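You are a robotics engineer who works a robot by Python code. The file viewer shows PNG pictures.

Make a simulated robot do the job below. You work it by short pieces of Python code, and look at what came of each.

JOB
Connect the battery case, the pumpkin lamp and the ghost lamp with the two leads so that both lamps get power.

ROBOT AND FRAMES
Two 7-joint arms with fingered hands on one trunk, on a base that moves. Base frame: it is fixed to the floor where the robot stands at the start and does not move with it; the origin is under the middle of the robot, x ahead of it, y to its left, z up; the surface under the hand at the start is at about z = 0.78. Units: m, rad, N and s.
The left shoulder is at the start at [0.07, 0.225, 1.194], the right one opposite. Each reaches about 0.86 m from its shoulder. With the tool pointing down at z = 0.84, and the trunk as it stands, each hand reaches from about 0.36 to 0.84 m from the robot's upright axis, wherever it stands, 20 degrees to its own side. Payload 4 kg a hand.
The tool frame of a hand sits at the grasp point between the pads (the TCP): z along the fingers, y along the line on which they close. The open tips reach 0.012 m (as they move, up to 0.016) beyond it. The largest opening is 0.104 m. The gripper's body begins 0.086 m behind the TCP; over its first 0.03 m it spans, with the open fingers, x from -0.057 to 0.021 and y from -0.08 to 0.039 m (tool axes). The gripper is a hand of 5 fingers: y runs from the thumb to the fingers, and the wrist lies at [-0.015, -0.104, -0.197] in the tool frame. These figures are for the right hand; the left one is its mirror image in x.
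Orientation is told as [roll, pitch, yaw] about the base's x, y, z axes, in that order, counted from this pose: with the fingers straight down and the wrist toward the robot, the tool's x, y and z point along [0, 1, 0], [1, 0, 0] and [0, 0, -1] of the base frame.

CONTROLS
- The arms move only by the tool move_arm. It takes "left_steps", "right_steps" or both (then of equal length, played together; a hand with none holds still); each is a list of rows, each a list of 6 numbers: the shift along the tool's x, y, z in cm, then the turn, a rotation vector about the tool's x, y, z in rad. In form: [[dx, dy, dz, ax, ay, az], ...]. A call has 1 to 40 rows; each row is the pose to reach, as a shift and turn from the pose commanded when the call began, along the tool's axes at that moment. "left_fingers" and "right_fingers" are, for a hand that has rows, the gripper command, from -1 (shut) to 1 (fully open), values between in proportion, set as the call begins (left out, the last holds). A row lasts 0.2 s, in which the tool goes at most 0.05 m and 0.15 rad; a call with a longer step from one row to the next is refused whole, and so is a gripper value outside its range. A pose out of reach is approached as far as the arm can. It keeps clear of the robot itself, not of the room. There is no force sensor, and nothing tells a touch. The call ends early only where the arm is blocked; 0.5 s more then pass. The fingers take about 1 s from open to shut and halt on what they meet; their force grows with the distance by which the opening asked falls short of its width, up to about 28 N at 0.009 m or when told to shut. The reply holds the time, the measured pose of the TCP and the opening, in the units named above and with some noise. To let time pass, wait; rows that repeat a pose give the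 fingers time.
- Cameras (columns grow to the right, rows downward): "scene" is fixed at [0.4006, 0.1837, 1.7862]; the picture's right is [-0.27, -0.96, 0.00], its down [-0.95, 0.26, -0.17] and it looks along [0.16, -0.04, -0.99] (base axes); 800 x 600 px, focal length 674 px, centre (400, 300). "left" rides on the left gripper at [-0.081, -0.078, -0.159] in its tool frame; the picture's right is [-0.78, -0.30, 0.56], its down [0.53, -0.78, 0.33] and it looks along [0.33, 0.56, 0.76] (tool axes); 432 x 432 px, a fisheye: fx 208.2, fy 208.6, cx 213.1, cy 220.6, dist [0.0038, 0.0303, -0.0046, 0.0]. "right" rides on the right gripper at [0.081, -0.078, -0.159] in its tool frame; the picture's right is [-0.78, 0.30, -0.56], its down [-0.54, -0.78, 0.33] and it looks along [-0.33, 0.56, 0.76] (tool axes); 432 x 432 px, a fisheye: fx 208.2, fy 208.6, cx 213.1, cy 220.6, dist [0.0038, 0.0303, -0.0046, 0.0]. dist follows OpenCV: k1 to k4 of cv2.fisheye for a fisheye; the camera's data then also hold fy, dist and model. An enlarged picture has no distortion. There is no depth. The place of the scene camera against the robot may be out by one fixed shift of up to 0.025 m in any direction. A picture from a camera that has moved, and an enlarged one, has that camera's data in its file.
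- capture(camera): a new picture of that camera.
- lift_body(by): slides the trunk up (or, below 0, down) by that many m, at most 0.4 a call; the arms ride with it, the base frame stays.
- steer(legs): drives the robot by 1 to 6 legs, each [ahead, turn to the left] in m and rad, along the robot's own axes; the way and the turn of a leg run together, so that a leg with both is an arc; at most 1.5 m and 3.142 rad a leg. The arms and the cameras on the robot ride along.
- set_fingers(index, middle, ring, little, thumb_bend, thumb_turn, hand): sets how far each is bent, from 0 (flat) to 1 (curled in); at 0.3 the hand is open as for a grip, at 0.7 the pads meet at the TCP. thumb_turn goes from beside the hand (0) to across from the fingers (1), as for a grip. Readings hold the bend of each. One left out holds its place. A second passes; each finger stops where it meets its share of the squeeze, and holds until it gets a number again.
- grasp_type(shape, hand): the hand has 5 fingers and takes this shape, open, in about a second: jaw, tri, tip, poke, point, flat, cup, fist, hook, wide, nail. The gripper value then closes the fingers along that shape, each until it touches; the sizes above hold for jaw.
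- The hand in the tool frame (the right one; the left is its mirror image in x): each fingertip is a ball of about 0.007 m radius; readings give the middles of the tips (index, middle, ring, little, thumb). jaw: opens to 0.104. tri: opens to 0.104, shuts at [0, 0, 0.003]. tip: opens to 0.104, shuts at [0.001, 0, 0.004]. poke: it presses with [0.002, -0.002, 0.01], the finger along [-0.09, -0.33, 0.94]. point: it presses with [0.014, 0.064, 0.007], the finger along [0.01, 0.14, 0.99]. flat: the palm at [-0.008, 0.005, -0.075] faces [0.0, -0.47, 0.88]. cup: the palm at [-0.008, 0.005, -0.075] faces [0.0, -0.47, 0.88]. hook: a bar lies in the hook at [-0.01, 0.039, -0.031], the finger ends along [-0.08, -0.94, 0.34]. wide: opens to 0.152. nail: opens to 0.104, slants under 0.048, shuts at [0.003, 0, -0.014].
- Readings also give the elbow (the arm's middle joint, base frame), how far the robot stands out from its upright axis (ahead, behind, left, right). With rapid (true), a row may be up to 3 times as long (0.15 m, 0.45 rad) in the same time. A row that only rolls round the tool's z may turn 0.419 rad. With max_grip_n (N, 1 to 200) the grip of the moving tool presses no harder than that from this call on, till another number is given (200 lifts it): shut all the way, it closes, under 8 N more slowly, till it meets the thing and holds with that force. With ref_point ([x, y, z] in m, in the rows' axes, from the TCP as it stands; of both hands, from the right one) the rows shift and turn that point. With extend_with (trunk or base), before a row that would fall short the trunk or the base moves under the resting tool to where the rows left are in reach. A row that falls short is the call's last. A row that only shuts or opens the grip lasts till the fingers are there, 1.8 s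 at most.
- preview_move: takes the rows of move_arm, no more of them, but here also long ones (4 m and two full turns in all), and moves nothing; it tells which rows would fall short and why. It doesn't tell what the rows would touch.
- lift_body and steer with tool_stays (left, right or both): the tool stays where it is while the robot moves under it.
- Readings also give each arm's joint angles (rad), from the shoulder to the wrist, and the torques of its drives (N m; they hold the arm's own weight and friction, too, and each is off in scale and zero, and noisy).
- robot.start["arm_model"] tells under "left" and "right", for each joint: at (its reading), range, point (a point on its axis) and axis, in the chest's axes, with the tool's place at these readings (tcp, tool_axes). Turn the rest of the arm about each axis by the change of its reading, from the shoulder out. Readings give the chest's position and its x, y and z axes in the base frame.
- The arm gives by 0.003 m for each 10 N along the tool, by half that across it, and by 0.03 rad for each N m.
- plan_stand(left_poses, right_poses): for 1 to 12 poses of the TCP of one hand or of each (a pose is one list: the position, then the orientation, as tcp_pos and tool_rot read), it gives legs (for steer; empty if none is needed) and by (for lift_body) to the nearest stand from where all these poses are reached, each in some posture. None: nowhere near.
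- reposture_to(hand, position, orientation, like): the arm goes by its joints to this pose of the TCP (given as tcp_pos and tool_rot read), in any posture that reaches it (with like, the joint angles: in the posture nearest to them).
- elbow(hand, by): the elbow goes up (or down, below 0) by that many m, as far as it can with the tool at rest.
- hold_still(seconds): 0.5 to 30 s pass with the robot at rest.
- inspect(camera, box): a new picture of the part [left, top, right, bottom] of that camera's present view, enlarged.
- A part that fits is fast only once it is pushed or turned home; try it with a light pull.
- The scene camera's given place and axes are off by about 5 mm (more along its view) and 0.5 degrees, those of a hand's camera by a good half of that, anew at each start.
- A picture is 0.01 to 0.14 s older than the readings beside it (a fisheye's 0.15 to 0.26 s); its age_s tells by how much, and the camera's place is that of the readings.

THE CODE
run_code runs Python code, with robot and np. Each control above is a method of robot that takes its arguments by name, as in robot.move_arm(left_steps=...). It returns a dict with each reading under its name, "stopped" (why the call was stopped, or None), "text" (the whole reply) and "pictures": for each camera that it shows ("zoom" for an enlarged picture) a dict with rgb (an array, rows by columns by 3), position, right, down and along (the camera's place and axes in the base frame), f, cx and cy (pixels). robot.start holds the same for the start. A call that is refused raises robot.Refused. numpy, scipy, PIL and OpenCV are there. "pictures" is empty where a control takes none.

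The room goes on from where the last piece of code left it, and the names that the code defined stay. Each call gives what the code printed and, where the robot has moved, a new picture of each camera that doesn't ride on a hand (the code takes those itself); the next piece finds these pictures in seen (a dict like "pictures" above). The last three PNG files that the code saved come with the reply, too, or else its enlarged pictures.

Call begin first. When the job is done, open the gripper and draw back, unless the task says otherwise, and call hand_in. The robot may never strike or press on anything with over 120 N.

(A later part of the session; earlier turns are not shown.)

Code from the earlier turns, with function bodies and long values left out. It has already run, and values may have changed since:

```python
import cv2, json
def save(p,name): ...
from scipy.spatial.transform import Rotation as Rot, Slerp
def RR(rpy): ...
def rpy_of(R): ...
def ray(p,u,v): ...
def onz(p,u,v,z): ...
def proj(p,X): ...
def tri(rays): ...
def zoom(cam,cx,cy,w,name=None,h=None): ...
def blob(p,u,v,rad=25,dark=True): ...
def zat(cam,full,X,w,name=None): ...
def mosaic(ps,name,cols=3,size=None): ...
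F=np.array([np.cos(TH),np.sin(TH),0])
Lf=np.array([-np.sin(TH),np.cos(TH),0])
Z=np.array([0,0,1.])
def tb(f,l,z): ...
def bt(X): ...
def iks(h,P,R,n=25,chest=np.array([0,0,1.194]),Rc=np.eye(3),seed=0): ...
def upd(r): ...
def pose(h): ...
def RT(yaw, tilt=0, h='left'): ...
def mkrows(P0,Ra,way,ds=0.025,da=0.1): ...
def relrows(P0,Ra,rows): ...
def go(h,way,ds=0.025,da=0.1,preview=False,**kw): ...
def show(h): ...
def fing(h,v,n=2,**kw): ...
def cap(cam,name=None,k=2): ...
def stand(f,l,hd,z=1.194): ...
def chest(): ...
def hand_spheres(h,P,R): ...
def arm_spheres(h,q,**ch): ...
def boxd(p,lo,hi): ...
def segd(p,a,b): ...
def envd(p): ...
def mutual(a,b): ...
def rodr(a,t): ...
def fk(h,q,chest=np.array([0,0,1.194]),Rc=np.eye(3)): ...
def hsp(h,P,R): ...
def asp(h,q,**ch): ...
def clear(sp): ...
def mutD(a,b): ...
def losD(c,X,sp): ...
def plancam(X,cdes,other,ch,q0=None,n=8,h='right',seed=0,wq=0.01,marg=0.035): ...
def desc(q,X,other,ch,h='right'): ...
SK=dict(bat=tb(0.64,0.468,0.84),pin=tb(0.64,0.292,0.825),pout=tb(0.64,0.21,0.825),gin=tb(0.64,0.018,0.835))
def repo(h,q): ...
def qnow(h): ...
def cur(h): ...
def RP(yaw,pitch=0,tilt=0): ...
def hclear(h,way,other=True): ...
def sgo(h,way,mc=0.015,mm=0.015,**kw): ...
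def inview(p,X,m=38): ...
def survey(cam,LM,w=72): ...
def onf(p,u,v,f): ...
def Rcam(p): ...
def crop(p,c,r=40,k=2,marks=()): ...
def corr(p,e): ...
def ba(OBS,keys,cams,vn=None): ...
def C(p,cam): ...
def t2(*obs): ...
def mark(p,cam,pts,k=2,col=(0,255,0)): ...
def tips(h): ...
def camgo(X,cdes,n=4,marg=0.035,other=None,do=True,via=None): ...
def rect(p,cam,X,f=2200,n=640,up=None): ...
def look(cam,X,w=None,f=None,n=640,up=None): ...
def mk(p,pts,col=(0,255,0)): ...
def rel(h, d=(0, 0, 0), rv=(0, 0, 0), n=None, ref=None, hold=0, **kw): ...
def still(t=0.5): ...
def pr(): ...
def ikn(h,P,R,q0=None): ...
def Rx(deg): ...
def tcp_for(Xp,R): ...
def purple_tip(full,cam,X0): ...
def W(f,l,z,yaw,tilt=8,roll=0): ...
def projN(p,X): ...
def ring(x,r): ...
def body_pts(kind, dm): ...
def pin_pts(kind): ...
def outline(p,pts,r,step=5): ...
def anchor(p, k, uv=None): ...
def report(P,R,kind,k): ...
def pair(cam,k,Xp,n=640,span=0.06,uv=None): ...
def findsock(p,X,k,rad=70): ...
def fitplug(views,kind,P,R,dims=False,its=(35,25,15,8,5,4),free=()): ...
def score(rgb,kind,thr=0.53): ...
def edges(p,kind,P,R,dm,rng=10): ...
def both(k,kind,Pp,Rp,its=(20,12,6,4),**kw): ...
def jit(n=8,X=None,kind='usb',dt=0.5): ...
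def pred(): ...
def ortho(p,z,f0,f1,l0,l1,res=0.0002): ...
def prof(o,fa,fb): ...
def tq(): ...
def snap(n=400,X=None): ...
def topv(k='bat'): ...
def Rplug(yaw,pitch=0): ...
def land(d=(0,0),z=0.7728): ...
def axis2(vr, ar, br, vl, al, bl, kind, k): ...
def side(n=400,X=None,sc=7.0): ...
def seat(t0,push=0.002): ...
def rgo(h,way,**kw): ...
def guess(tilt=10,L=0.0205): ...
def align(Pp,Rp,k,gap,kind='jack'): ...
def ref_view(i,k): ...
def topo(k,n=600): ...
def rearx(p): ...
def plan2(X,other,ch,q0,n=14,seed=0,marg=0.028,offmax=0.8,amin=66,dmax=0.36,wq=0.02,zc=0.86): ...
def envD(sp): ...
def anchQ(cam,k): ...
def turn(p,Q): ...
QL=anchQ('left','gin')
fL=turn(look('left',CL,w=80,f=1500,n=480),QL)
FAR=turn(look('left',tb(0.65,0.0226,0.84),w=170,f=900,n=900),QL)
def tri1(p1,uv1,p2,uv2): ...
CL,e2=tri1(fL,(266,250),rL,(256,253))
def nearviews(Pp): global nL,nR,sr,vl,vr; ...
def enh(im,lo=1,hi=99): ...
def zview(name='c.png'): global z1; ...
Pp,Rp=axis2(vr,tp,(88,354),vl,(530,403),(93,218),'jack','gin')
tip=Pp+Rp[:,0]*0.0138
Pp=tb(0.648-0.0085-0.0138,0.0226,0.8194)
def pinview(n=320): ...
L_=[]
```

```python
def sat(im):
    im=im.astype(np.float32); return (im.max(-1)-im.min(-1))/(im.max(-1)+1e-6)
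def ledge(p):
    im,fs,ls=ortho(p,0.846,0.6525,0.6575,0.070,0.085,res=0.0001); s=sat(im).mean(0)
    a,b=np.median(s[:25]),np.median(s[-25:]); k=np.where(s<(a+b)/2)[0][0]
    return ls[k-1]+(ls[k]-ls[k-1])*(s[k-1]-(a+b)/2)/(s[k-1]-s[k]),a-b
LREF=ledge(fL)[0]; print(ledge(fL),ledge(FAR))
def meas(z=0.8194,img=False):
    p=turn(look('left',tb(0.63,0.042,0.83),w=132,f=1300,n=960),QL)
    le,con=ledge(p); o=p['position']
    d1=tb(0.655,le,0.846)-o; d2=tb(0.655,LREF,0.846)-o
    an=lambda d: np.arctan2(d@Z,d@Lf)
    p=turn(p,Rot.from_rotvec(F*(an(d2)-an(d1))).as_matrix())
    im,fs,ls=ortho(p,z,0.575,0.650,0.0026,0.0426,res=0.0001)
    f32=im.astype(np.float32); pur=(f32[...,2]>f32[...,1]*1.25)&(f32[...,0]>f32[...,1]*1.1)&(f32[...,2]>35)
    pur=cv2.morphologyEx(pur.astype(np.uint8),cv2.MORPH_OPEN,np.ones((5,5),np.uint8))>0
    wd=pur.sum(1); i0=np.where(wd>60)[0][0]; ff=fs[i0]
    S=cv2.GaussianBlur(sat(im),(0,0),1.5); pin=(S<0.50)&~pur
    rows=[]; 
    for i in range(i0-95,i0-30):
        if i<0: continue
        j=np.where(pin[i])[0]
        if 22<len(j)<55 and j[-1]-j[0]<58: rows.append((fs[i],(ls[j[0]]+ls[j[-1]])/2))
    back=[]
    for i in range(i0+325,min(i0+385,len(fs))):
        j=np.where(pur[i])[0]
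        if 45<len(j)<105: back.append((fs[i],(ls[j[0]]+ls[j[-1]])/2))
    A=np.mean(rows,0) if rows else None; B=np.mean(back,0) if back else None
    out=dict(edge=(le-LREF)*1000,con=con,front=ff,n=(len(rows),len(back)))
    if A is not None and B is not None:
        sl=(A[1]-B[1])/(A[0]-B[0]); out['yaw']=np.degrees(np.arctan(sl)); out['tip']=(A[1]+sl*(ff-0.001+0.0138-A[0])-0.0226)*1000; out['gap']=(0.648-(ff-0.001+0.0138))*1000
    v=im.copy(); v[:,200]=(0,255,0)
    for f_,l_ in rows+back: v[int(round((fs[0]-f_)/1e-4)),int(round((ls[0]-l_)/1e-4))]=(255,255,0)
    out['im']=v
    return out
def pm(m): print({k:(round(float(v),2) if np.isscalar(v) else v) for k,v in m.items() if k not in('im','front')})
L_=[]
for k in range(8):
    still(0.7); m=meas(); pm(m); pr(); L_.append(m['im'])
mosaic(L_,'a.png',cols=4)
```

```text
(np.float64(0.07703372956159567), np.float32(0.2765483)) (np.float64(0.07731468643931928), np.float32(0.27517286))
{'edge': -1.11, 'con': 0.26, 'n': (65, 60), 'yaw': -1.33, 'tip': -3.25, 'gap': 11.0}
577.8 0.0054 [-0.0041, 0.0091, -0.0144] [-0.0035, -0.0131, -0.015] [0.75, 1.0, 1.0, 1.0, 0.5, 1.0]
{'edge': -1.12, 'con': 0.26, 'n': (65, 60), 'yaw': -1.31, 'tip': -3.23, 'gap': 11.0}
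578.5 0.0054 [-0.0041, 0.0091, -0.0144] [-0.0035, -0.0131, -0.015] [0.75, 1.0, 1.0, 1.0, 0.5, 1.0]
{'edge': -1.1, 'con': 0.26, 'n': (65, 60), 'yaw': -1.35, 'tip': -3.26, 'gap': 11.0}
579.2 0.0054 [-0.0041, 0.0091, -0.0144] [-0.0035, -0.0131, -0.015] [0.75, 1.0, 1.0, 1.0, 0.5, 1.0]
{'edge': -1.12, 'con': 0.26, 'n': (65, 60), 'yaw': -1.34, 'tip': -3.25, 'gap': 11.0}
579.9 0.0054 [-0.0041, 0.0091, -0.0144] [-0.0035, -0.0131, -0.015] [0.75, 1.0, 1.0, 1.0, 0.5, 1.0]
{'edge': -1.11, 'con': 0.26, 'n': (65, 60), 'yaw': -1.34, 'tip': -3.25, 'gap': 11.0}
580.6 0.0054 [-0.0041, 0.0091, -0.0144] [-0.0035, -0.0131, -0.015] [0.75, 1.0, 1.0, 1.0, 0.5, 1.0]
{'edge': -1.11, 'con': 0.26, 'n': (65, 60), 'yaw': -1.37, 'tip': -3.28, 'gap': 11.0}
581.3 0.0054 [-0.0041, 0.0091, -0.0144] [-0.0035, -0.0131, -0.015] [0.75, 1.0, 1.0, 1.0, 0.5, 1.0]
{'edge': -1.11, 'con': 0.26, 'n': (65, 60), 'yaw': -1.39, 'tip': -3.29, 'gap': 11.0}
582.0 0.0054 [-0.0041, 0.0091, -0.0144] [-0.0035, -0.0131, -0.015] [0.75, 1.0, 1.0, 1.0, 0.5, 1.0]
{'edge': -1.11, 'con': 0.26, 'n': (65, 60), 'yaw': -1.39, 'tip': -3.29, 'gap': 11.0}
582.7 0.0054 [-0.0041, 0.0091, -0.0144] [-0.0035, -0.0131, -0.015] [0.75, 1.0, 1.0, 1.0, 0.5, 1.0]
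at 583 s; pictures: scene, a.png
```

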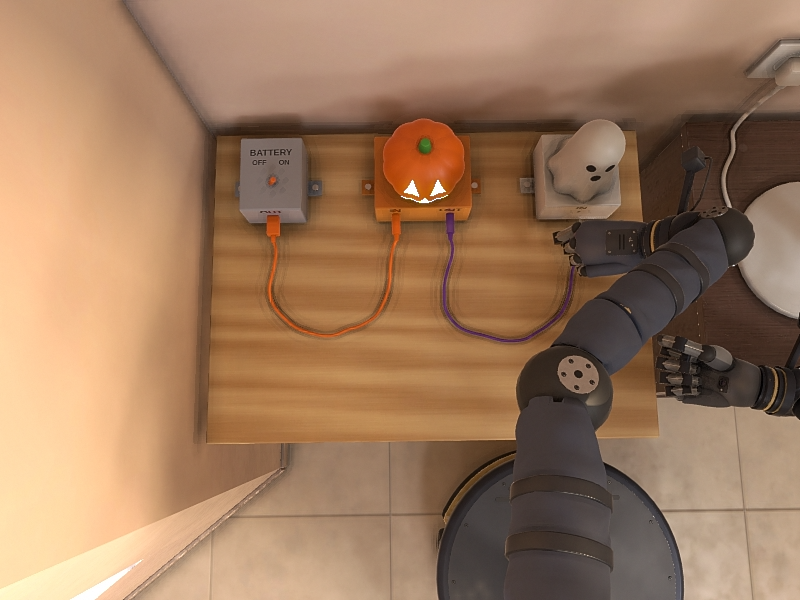

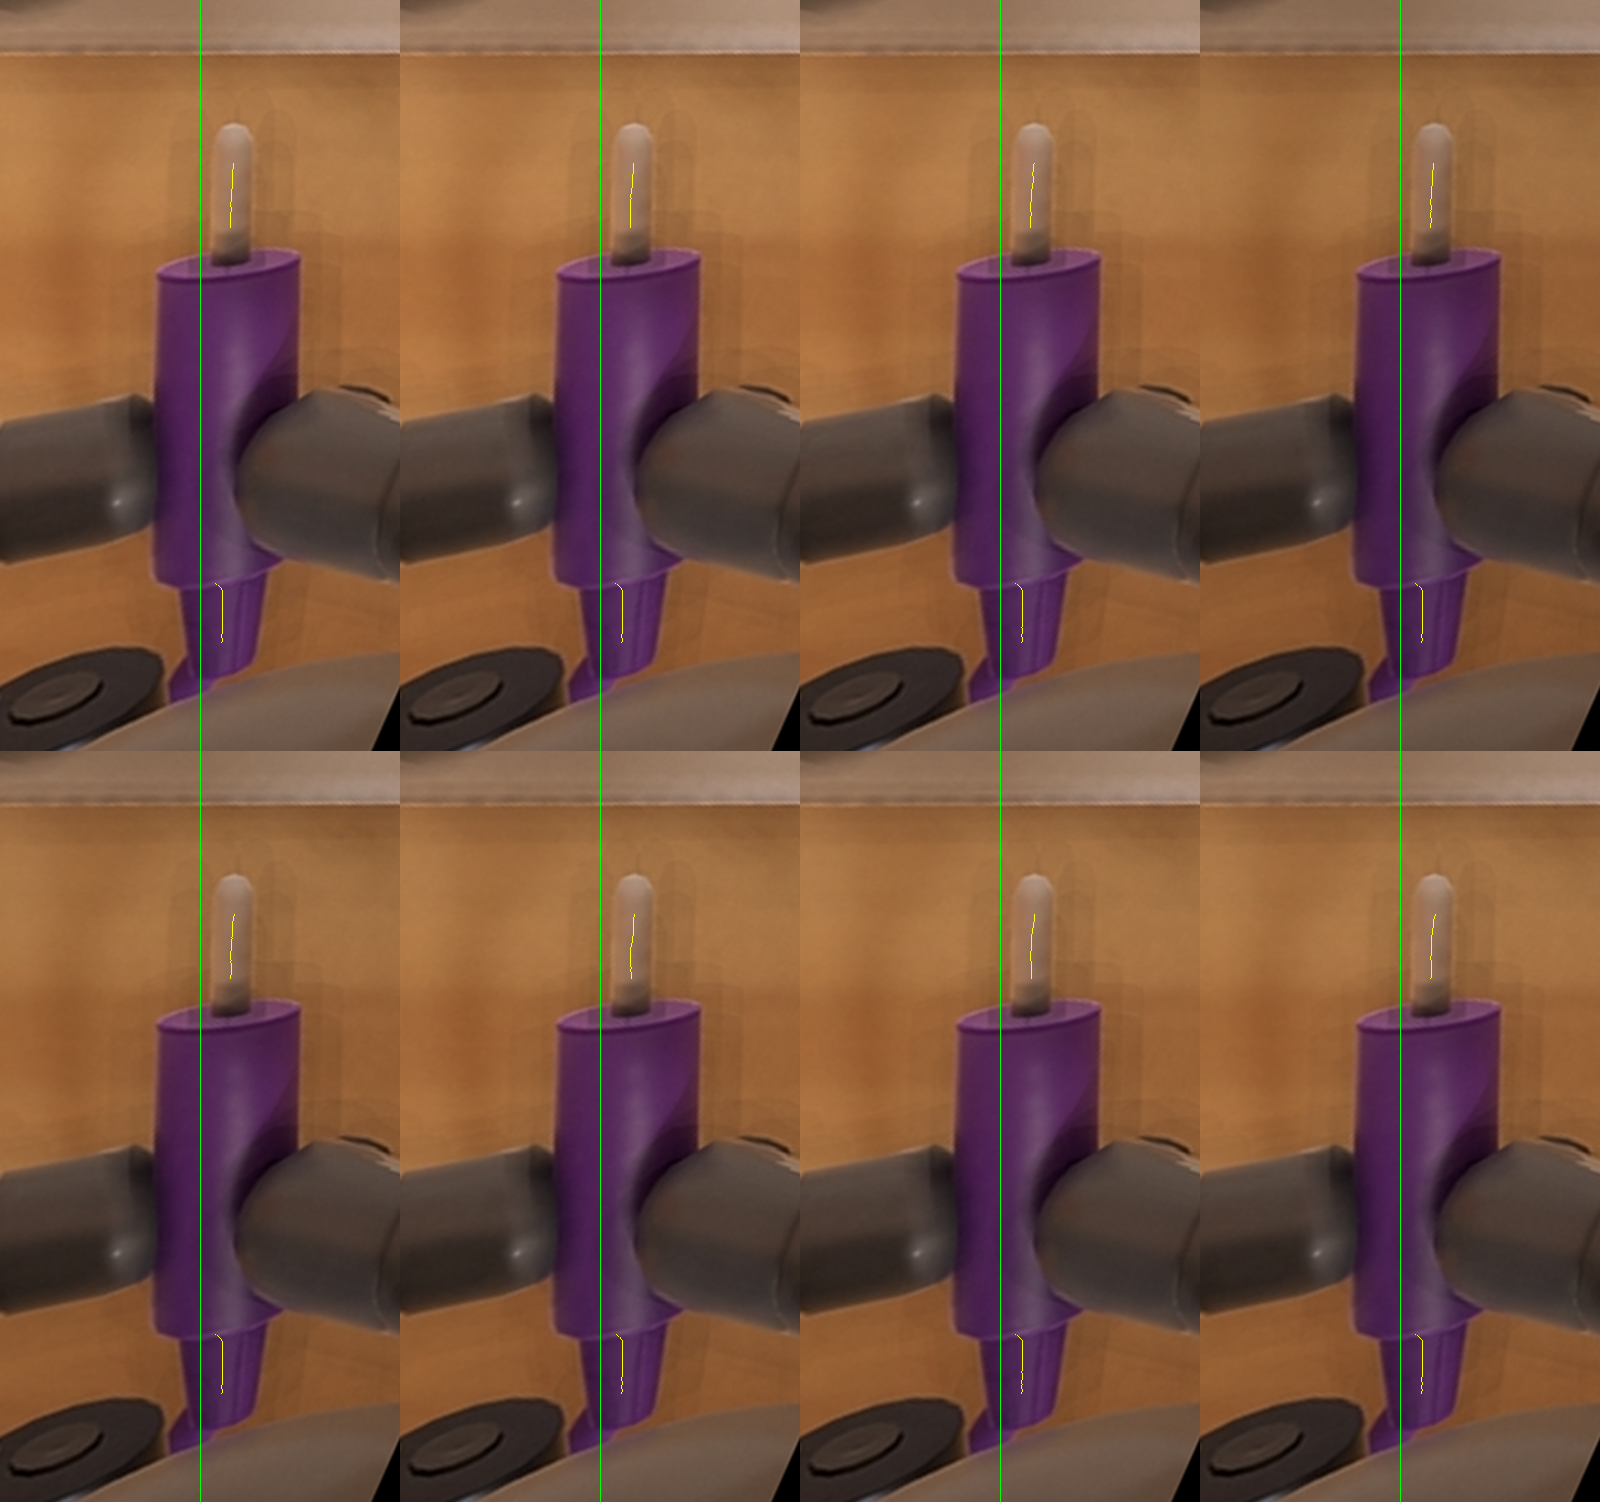

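```python
rel('left',(0.005,0.0031,0),n=4); still(0.7); m=meas(); pm(m); still(0.7); m=meas(); pm(m); pr(); show('left')
zview(); mosaic([m['im']],'a.png',cols=1)
```

```text
{'edge': 2.77, 'con': 0.23, 'n': (65, 59), 'yaw': -1.64, 'tip': -1.14, 'gap': 5.9}
{'edge': 2.65, 'con': 0.24, 'n': (65, 59), 'yaw': -1.57, 'tip': -0.97, 'gap': 6.0}
585.2 0.0054 [-0.0041, 0.0091, -0.0144] [-0.0035, -0.0131, -0.015] [0.75, 1.0, 1.0, 1.0, 0.5, 1.0]
left tcp(table) [0.6072 0.025  0.8075] rpy [-7.2 -6.  89.5] gap 0.0054 q [1.175, -0.099, -1.684, 0.764, 0.806, -1.789, 2.552] elb [0.376 0.124 1.093]
at 585 s; pictures: scene, c.png, a.png
```

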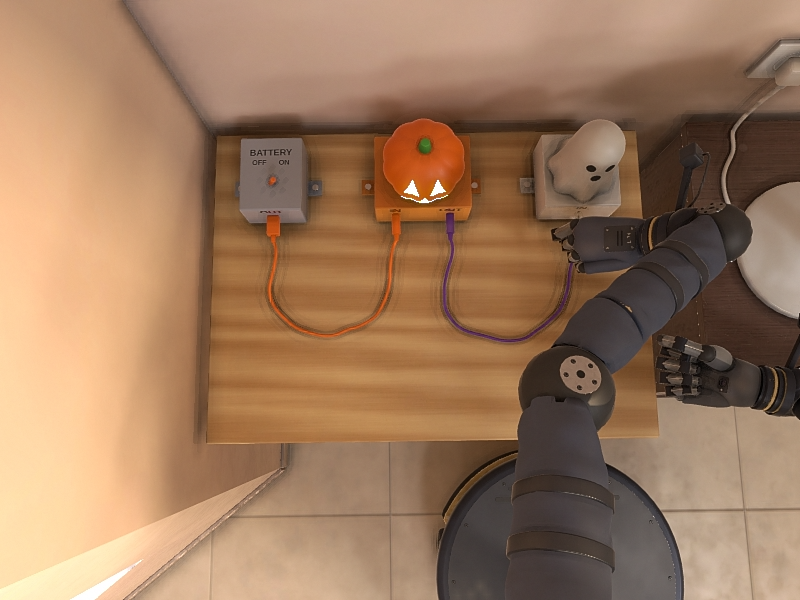

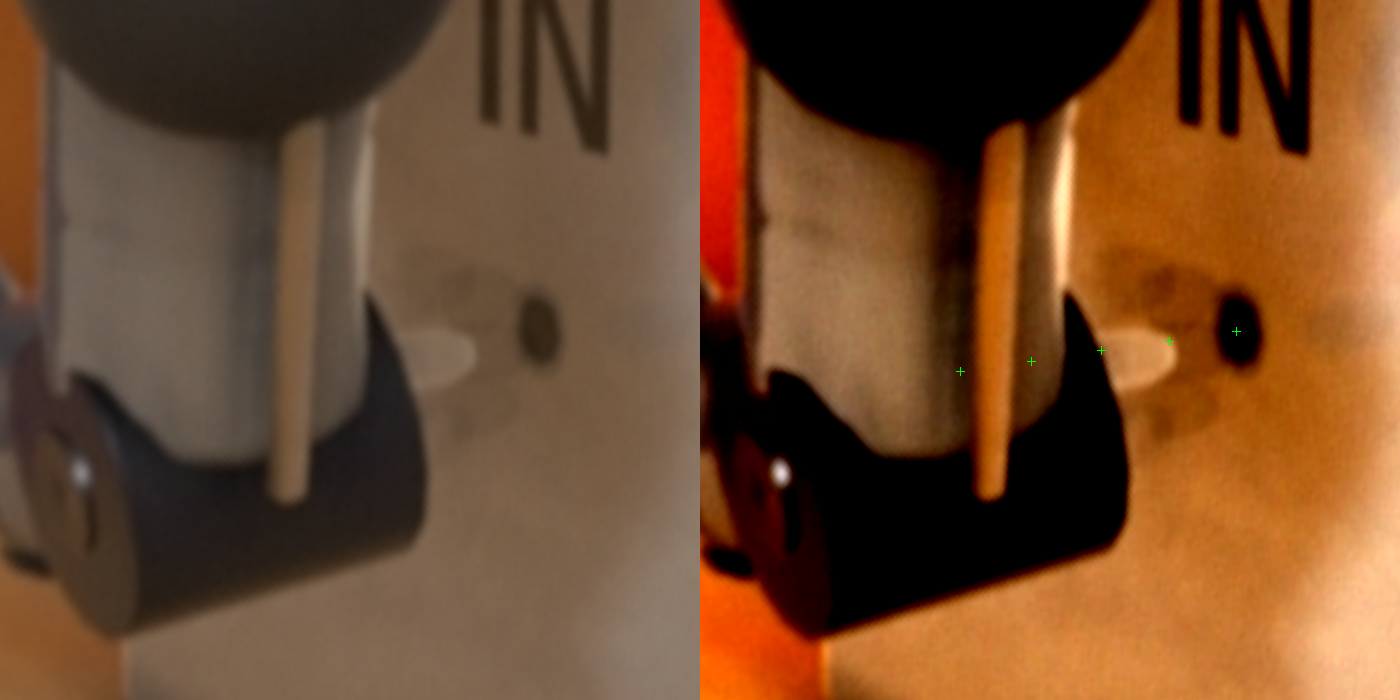

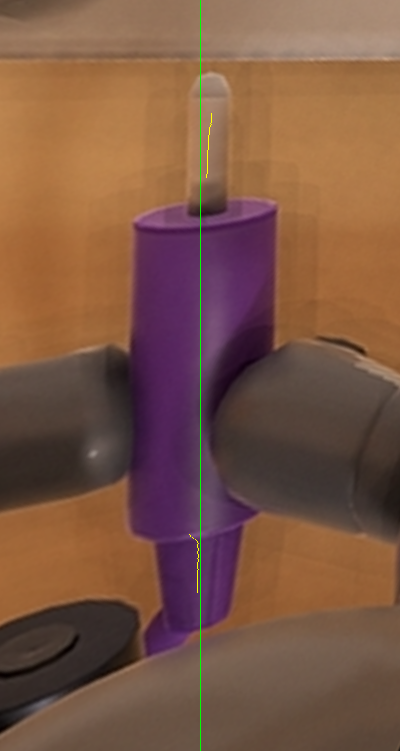

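```python
rel('left',(0.0012,0.0005,0.0007),n=3); still(0.7); m=meas(); pm(m); pr(); show('left')
p=turn(look('left',tb(0.63,0.042,0.83),w=132,f=1300,n=960),QL)
le=ledge(p)[0]
zview(); mosaic([m['im'],mk(p,[tb(0.6525,le,0.846),tb(0.6575,le,0.846),CL])],'a.png',cols=2)
```

```text
{'edge': 0.61, 'con': 0.23, 'n': (65, 60), 'yaw': -1.68, 'tip': 0.74, 'gap': 4.9}
586.6 0.0054 [-0.0041, 0.0091, -0.0144] [-0.0035, -0.0131, -0.015] [0.75, 1.0, 1.0, 1.0, 0.5, 1.0]
left tcp(table) [0.6095 0.0265 0.8093] rpy [-7.2 -6.  89.5] gap 0.0054 q [1.176, -0.099, -1.684, 0.761, 0.805, -1.787, 2.548] elb [0.378 0.126 1.093]
at 587 s; pictures: scene, c.png, a.png
```

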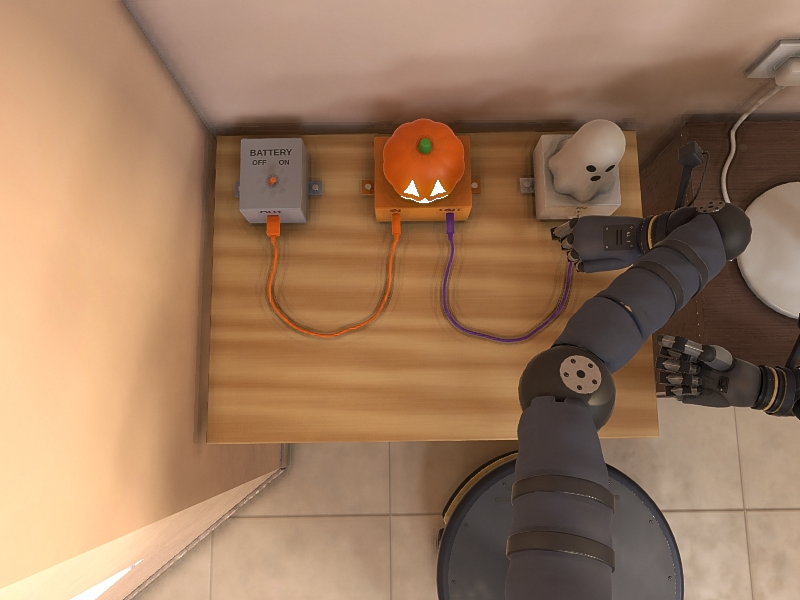

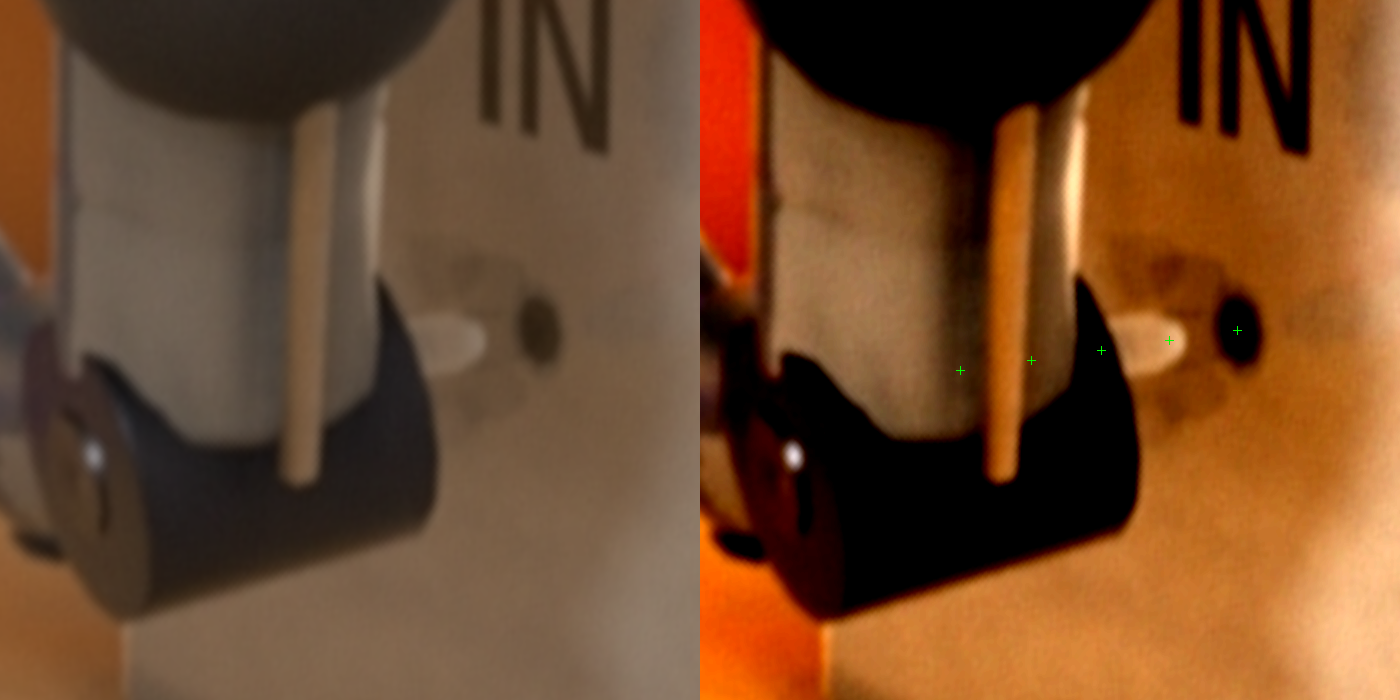

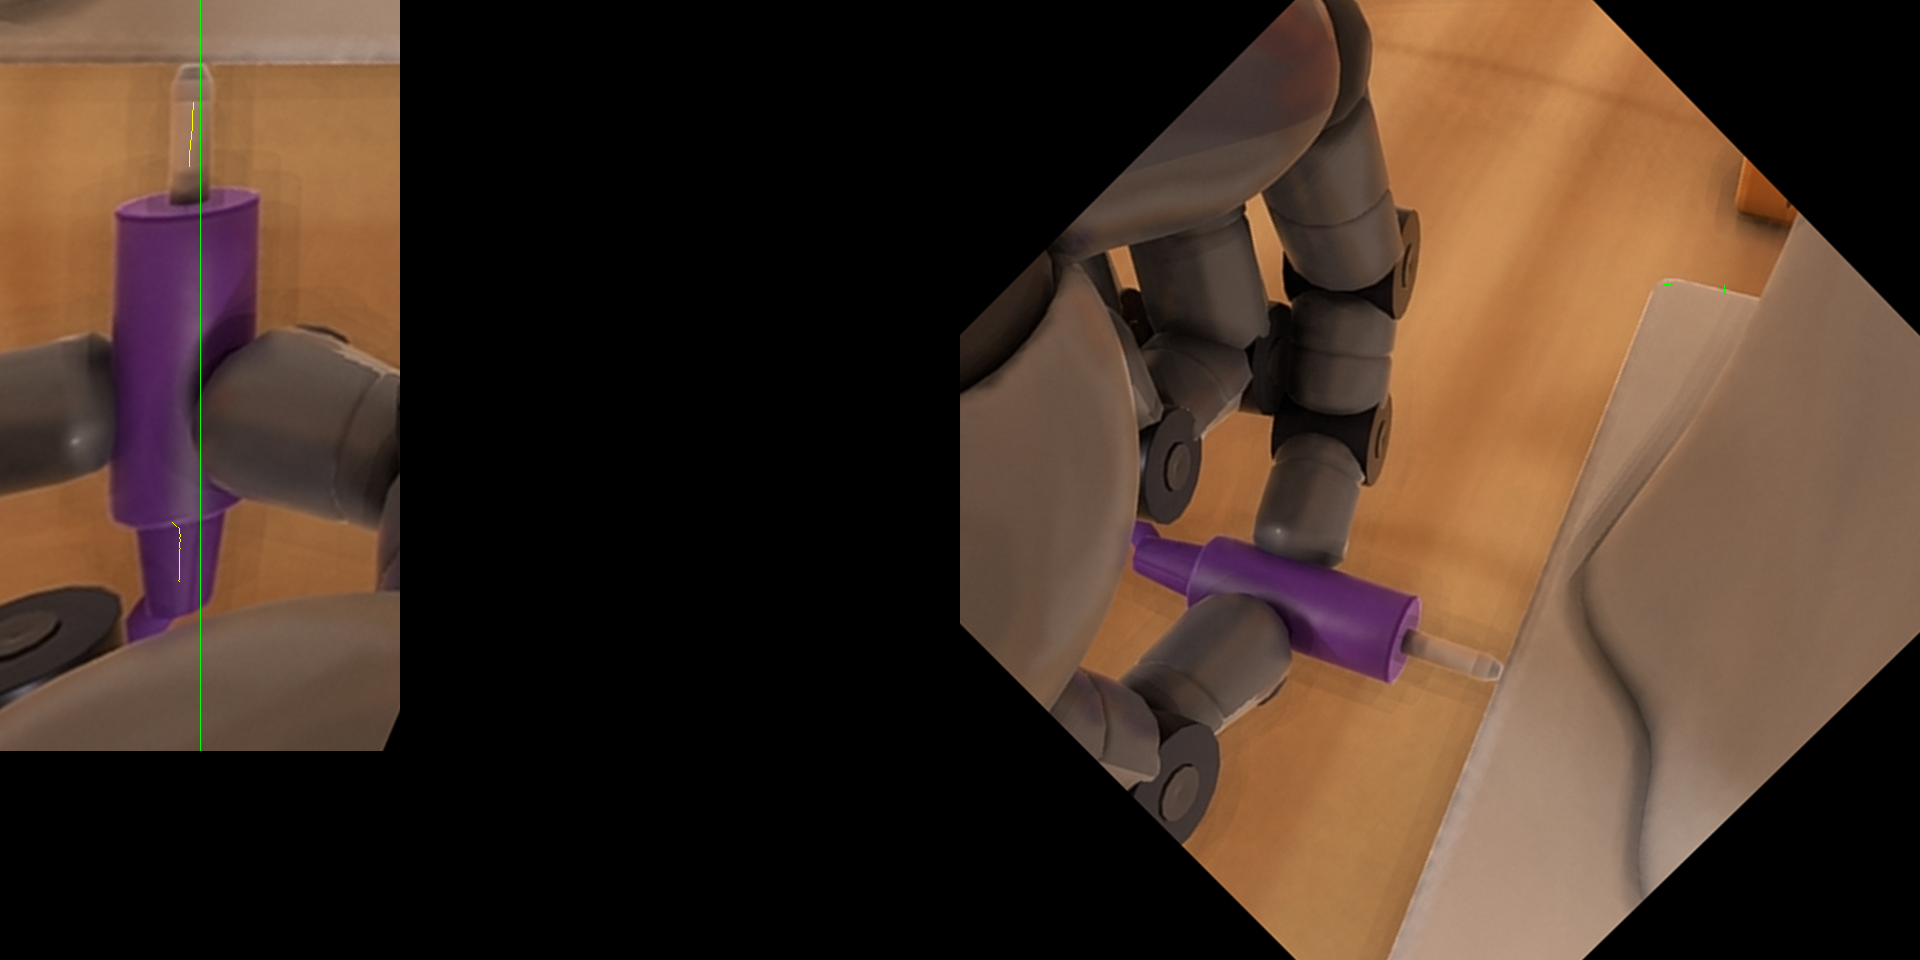

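```python
Xs=SK['gin']-0.02*F
rel('left',(0.001,-0.0004,0.0001),n=2); still(); t0=np.array(tq()); S_=[side(n=480)]
for k in range(5):
    rel('left',(0.002,0,0),n=2); still(); dq=(np.array(tq())-t0); print(k,bt(pose('left')[0]),dq.round(2)); S_.append(side(n=480))
    if abs(dq[5])>0.9: break
pr(); mosaic(S_,'a.png',cols=3); m=meas(); pm(m); mosaic([m['im']],'b.png',cols=1)
```

```text
0 [0.6119 0.0256 0.8066] [ 0.41 -0.24  0.14  0.03 -0.02 -0.04  0.  ]
1 [0.6142 0.0256 0.809 ] [ 0.   -0.22  0.06 -0.08  0.02  0.    0.  ]
2 [0.6159 0.0273 0.8088] [ 0.36  0.33 -0.13 -0.29 -0.06  0.19  0.04]
3 [0.6177 0.0256 0.8085] [ 0.84 -0.28  0.02 -0.44 -0.26  0.55  0.01]
4 [0.6194 0.0253 0.8088] [ 0.94 -0.74  0.04 -0.25 -0.2   0.66  0.02]
593.6 0.0054 [-0.0041, 0.0091, -0.0144] [-0.0024, -0.0114, -0.015] [0.75, 1.0, 1.0, 1.0, 0.5, 1.0]
{'edge': 1.99, 'con': 0.18, 'n': (0, 59)}
at 594 s; pictures: scene, a.png, b.png
```

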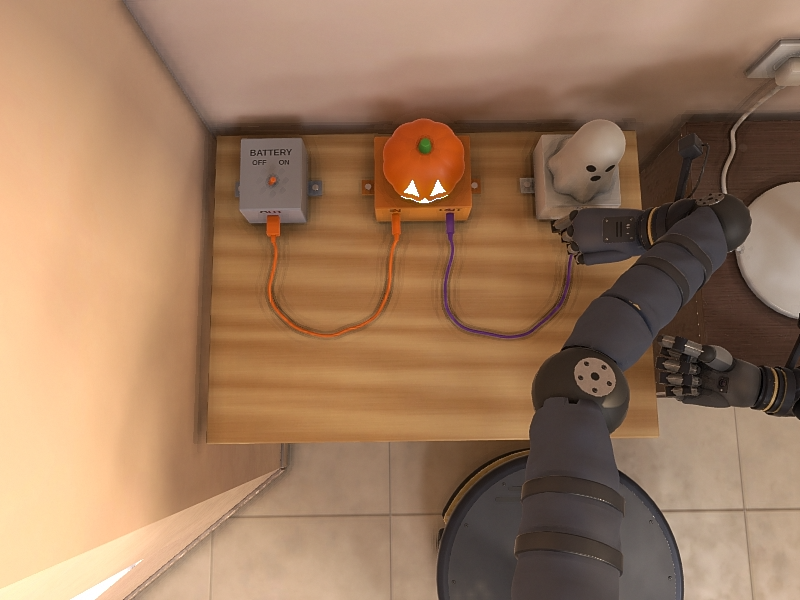

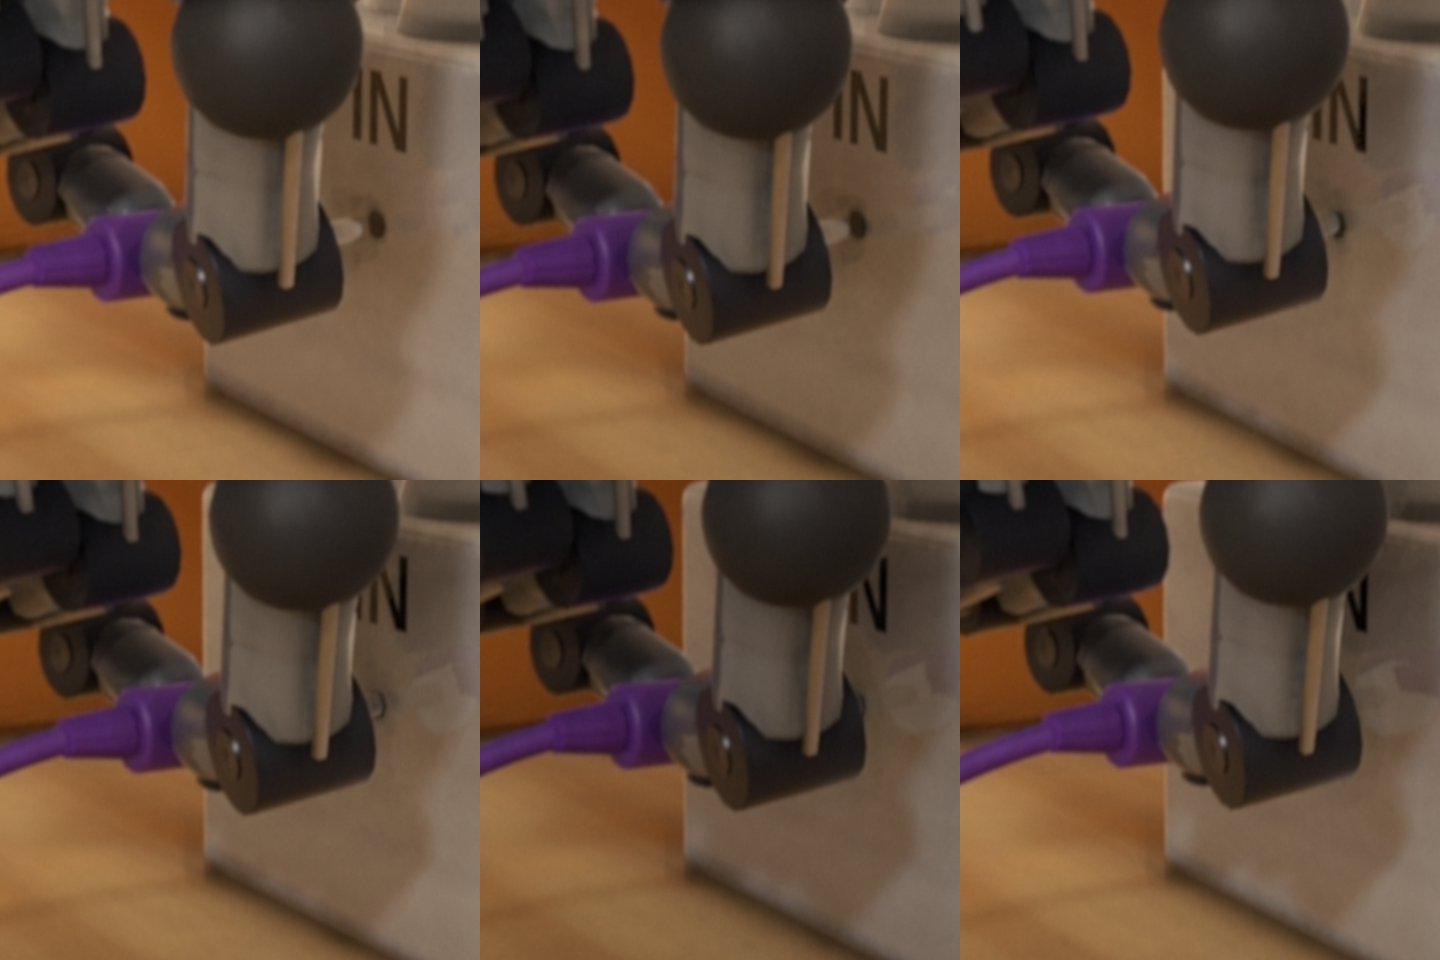

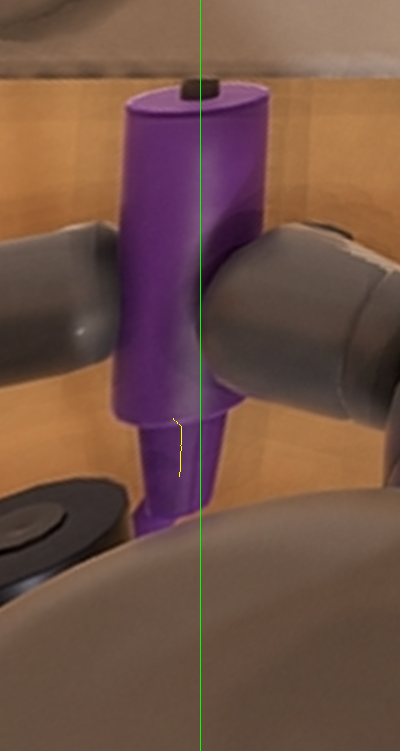

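```python
rel('left',(0,-0.0008,-0.0002),n=2,left_fingers=-1,max_grip_n=17); still(); print((np.array(tq())-t0).round(2)); S_=[side(n=480)]
for k in range(5):
    rel('left',(0.002,0,0),n=2); still(); dq=(np.array(tq())-t0); print(k,bt(pose('left')[0]),dq.round(2)); S_.append(side(n=480))
    if abs(dq[5])>2.4: break
pr(); mosaic(S_,'a.png',cols=3); mosaic([topo('gin')],'b.png',cols=1)
```

```text
[ 0.38 -0.21 -0.19 -0.27 -0.16  0.41 -0.05]
0 [0.6213 0.0259 0.8084] [ 1.2   0.06  0.02 -0.62 -0.4   0.87  0.01]
1 [0.6224 0.0249 0.8078] [ 2.03  0.   -0.2  -0.73 -0.59  1.17  0.07]
2 [0.6237 0.0266 0.807 ] [ 2.96  0.62 -0.51 -0.77 -0.81  1.61  0.15]
3 [0.6254 0.0258 0.8078] [ 3.89 -0.29 -0.48 -1.21 -1.1   2.21  0.16]
4 [0.6278 0.0263 0.8085] [ 3.06  0.3  -0.72 -1.36 -0.87  1.56  0.16]
600.1 0.0052 [-0.0041, 0.0091, -0.0144] [-0.0026, -0.0116, -0.0164] [0.75, 1.0, 1.0, 1.0, 0.5, 1.0]
at 600 s; pictures: scene, a.png, b.png
```

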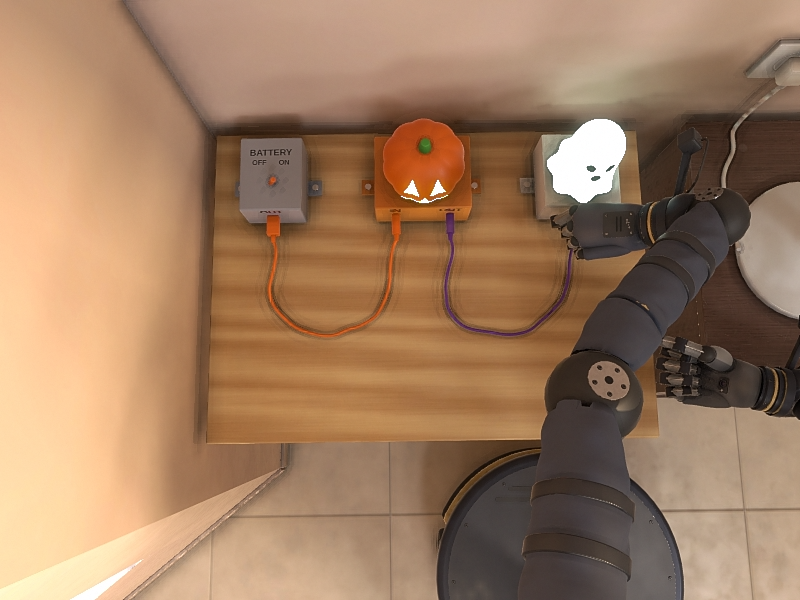

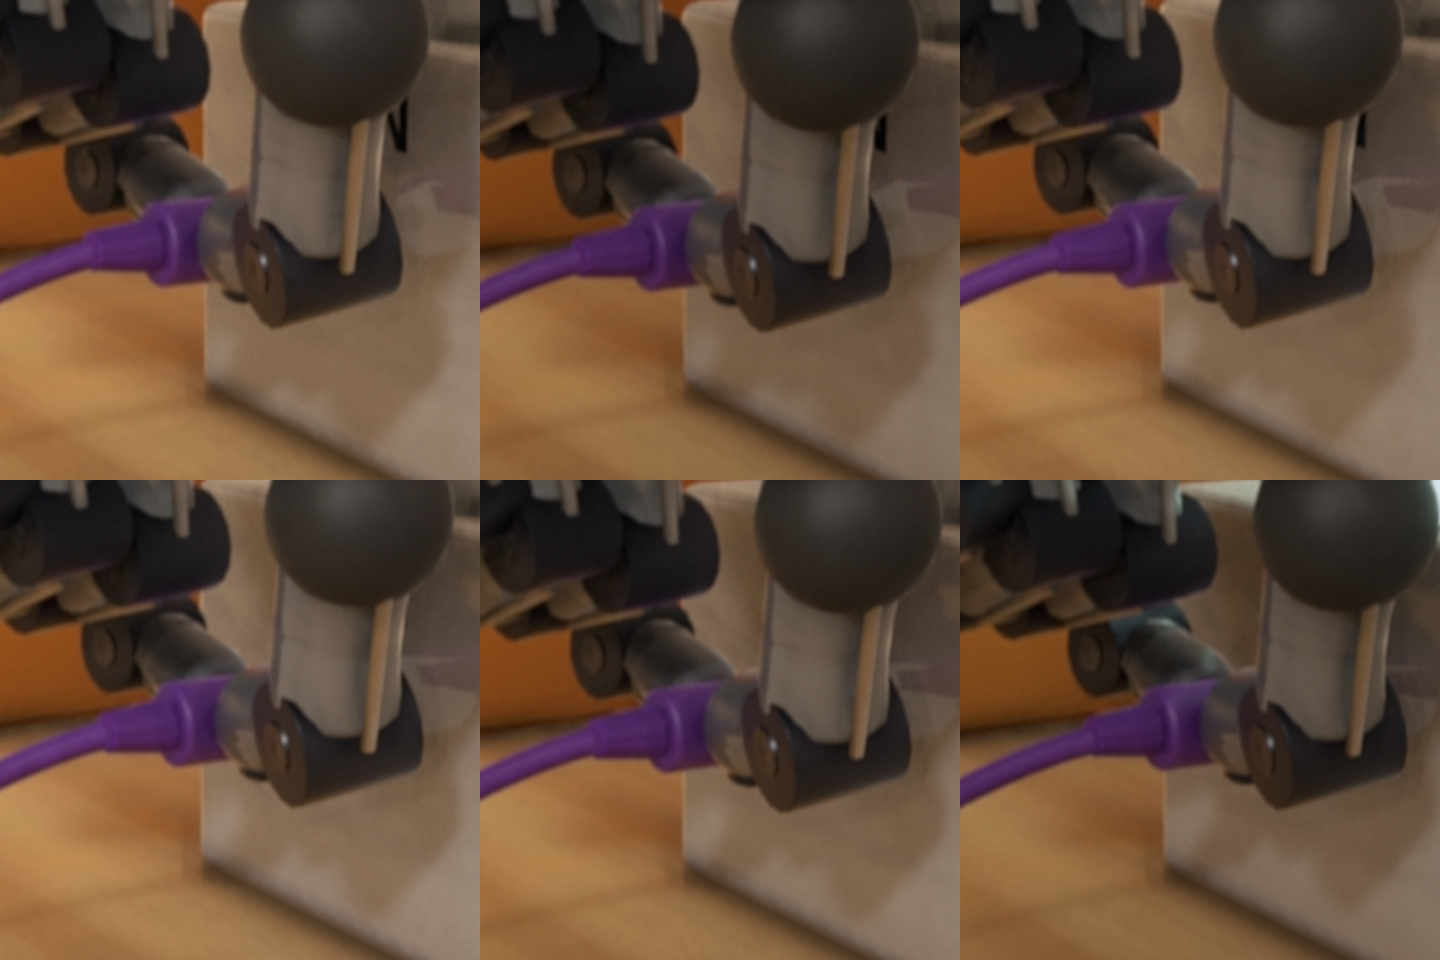

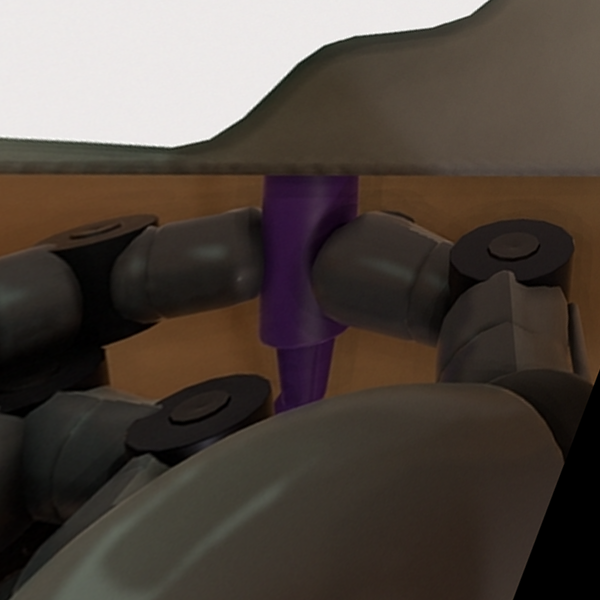

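```python
S_=seat(t0,push=0.0015); pr(); mosaic(S_,'a.png',cols=2)
```

```text
[ 3.53  0.17 -0.68 -1.27 -0.95  1.97  0.21]
[ 0.21 -0.4  -0.75 -0.93 -0.12 -0.01  0.  ]
[-0.76 -0.08 -0.81 -0.94  0.08 -0.63 -0.01]
[ 0.76  0.27 -0.8  -0.24 -0.32  0.52  0.08]
left tcp(table) [0.6282 0.026  0.8068] rpy [-7.3 -6.1 89.5] gap 0.0057 q [1.176, -0.176, -1.677, 0.578, 0.789, -1.721, 2.463] elb [0.374 0.098 1.098]
604.9 0.0057 [-0.0035, 0.0083, -0.0141] [-0.0041, -0.0124, -0.0147] [0.75, 1.0, 1.0, 1.0, 0.5, 1.0]
at 605 s; pictures: scene, a.png
```

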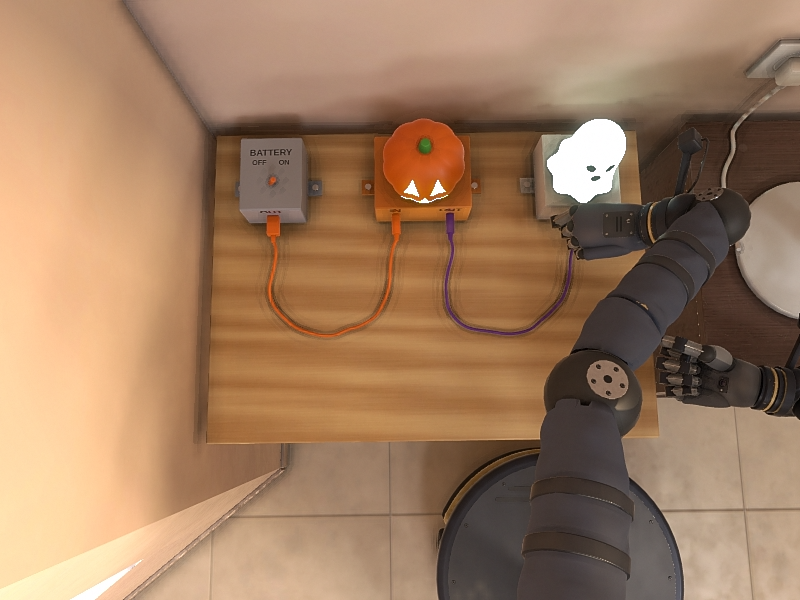

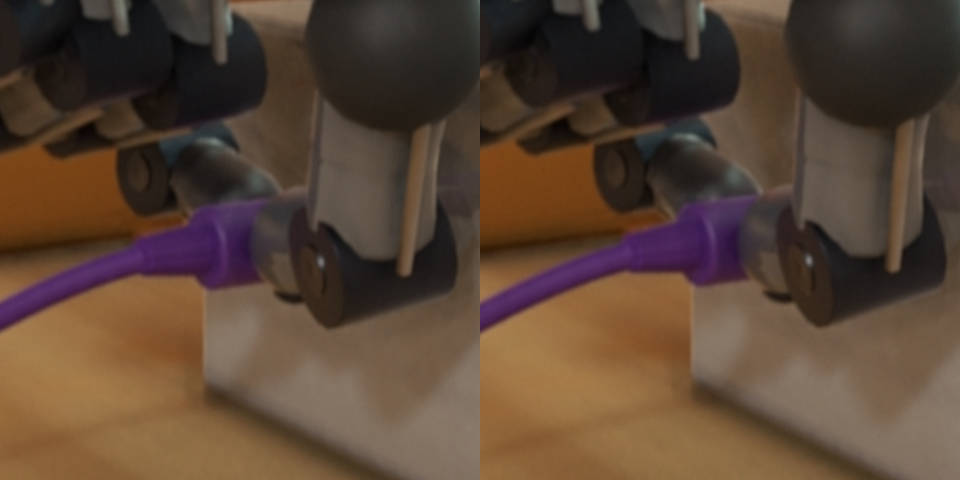

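```python
fing('left',-0.5,n=5); still(); pr(); S_=[side(n=480)]
rel('left',(-0.012,0,0.008)); still(); S_.append(side(n=480))
rel('left',(-0.02,0,0.04)); still(); S_.append(side(n=480)); show('left'); print(clear(cur('left')),mutD(cur('right'),cur('left')).min())
mosaic(S_,'a.png',cols=3)
```

```text
607.3 0.0273 [-0.0021, 0.0217, -0.0133] [-0.0026, -0.0203, -0.0154] [0.71, 0.93, 0.95, 0.96, 0.5, 1.0]
left tcp(table) [0.5966 0.027  0.856 ] rpy [-7.3 -6.1 89.5] gap 0.0273 q [1.229, -0.009, -1.618, 0.99, 0.812, -1.937, 2.594] elb [0.385 0.151 1.11 ]
(0.006, 'motor', 2) 0.09985246052017317
at 611 s; pictures: scene, a.png
```

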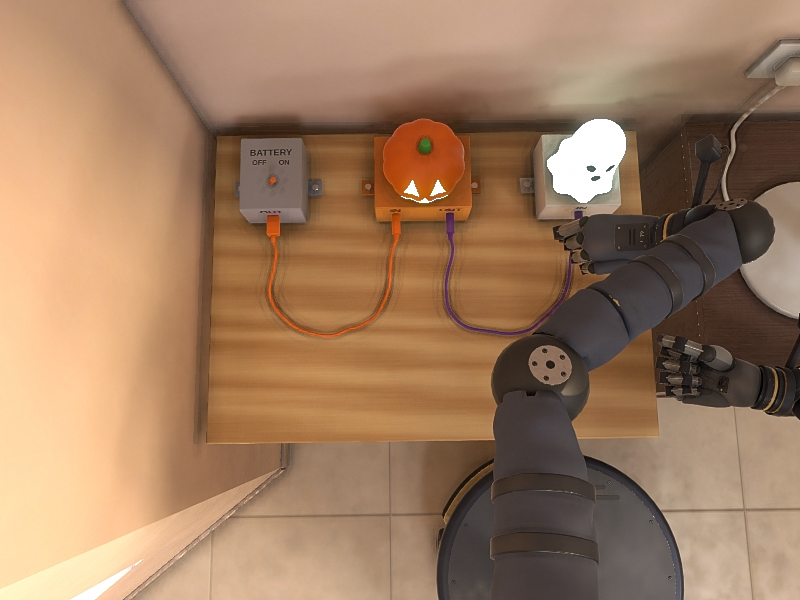

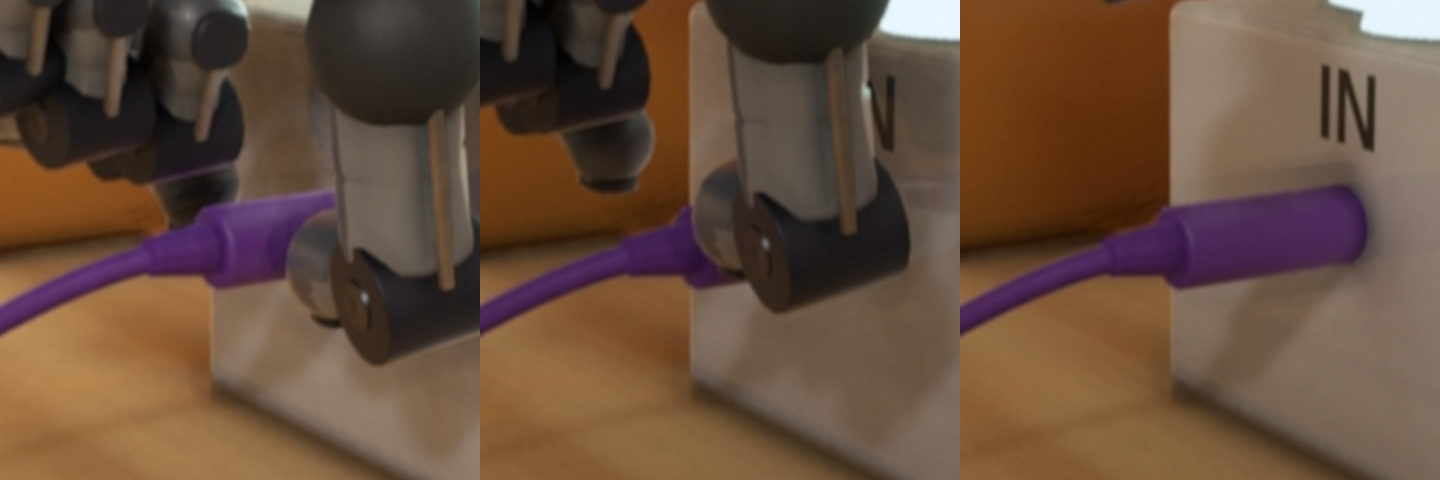

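```python
cap('right','b.png')
way=[W(0.565,0.06,0.872,86,8,3),W(0.53,0.14,0.90,70,8,0),W(0.48,0.26,0.95,35,8,0)]
for k in range(1,4): print(hclear('left',way[:k]))
t=go('left',way,preview=True)['text']; print(t[:200])
Pa_,Ra_=pose('left')
print([clear(hsp('left',P_,R_)) for P_,R_ in mkrows(Pa_,Ra_,way)])
```

```text
((0.029, 'motor', 2), np.float64(0.087))
((0.029, 'motor', 2), np.float64(0.087))
((0.029, 'motor', 2), np.float64(0.087))
every row is in reach
left fingertips at the last pose, as now bent (base frame): [[0.55, 0.138, 0.95], [0.522, 0.144, 0.981], [0.513, 0.159, 0.987], [0.506, 0.171, 0.992], [0.511, 0.124, 0.951]]
[(0.029, 'motor', 2), (0.044, 'ghost', 0), (0.053, 'ghost', 0), (0.067, 'ghost', 0), (0.083, 'ghost', 0), (0.101, 'pbox', 6), (0.107, 'pump', 5), (0.108, 'pump', 6), (0.11, 'pump', 6), (0.113, 'pump', 6), (0.119, 'pump', 6), (0.126, 'pump', 6), (0.134, 'pump', 6)]
at 611 s; pictures: scene, b.png
```

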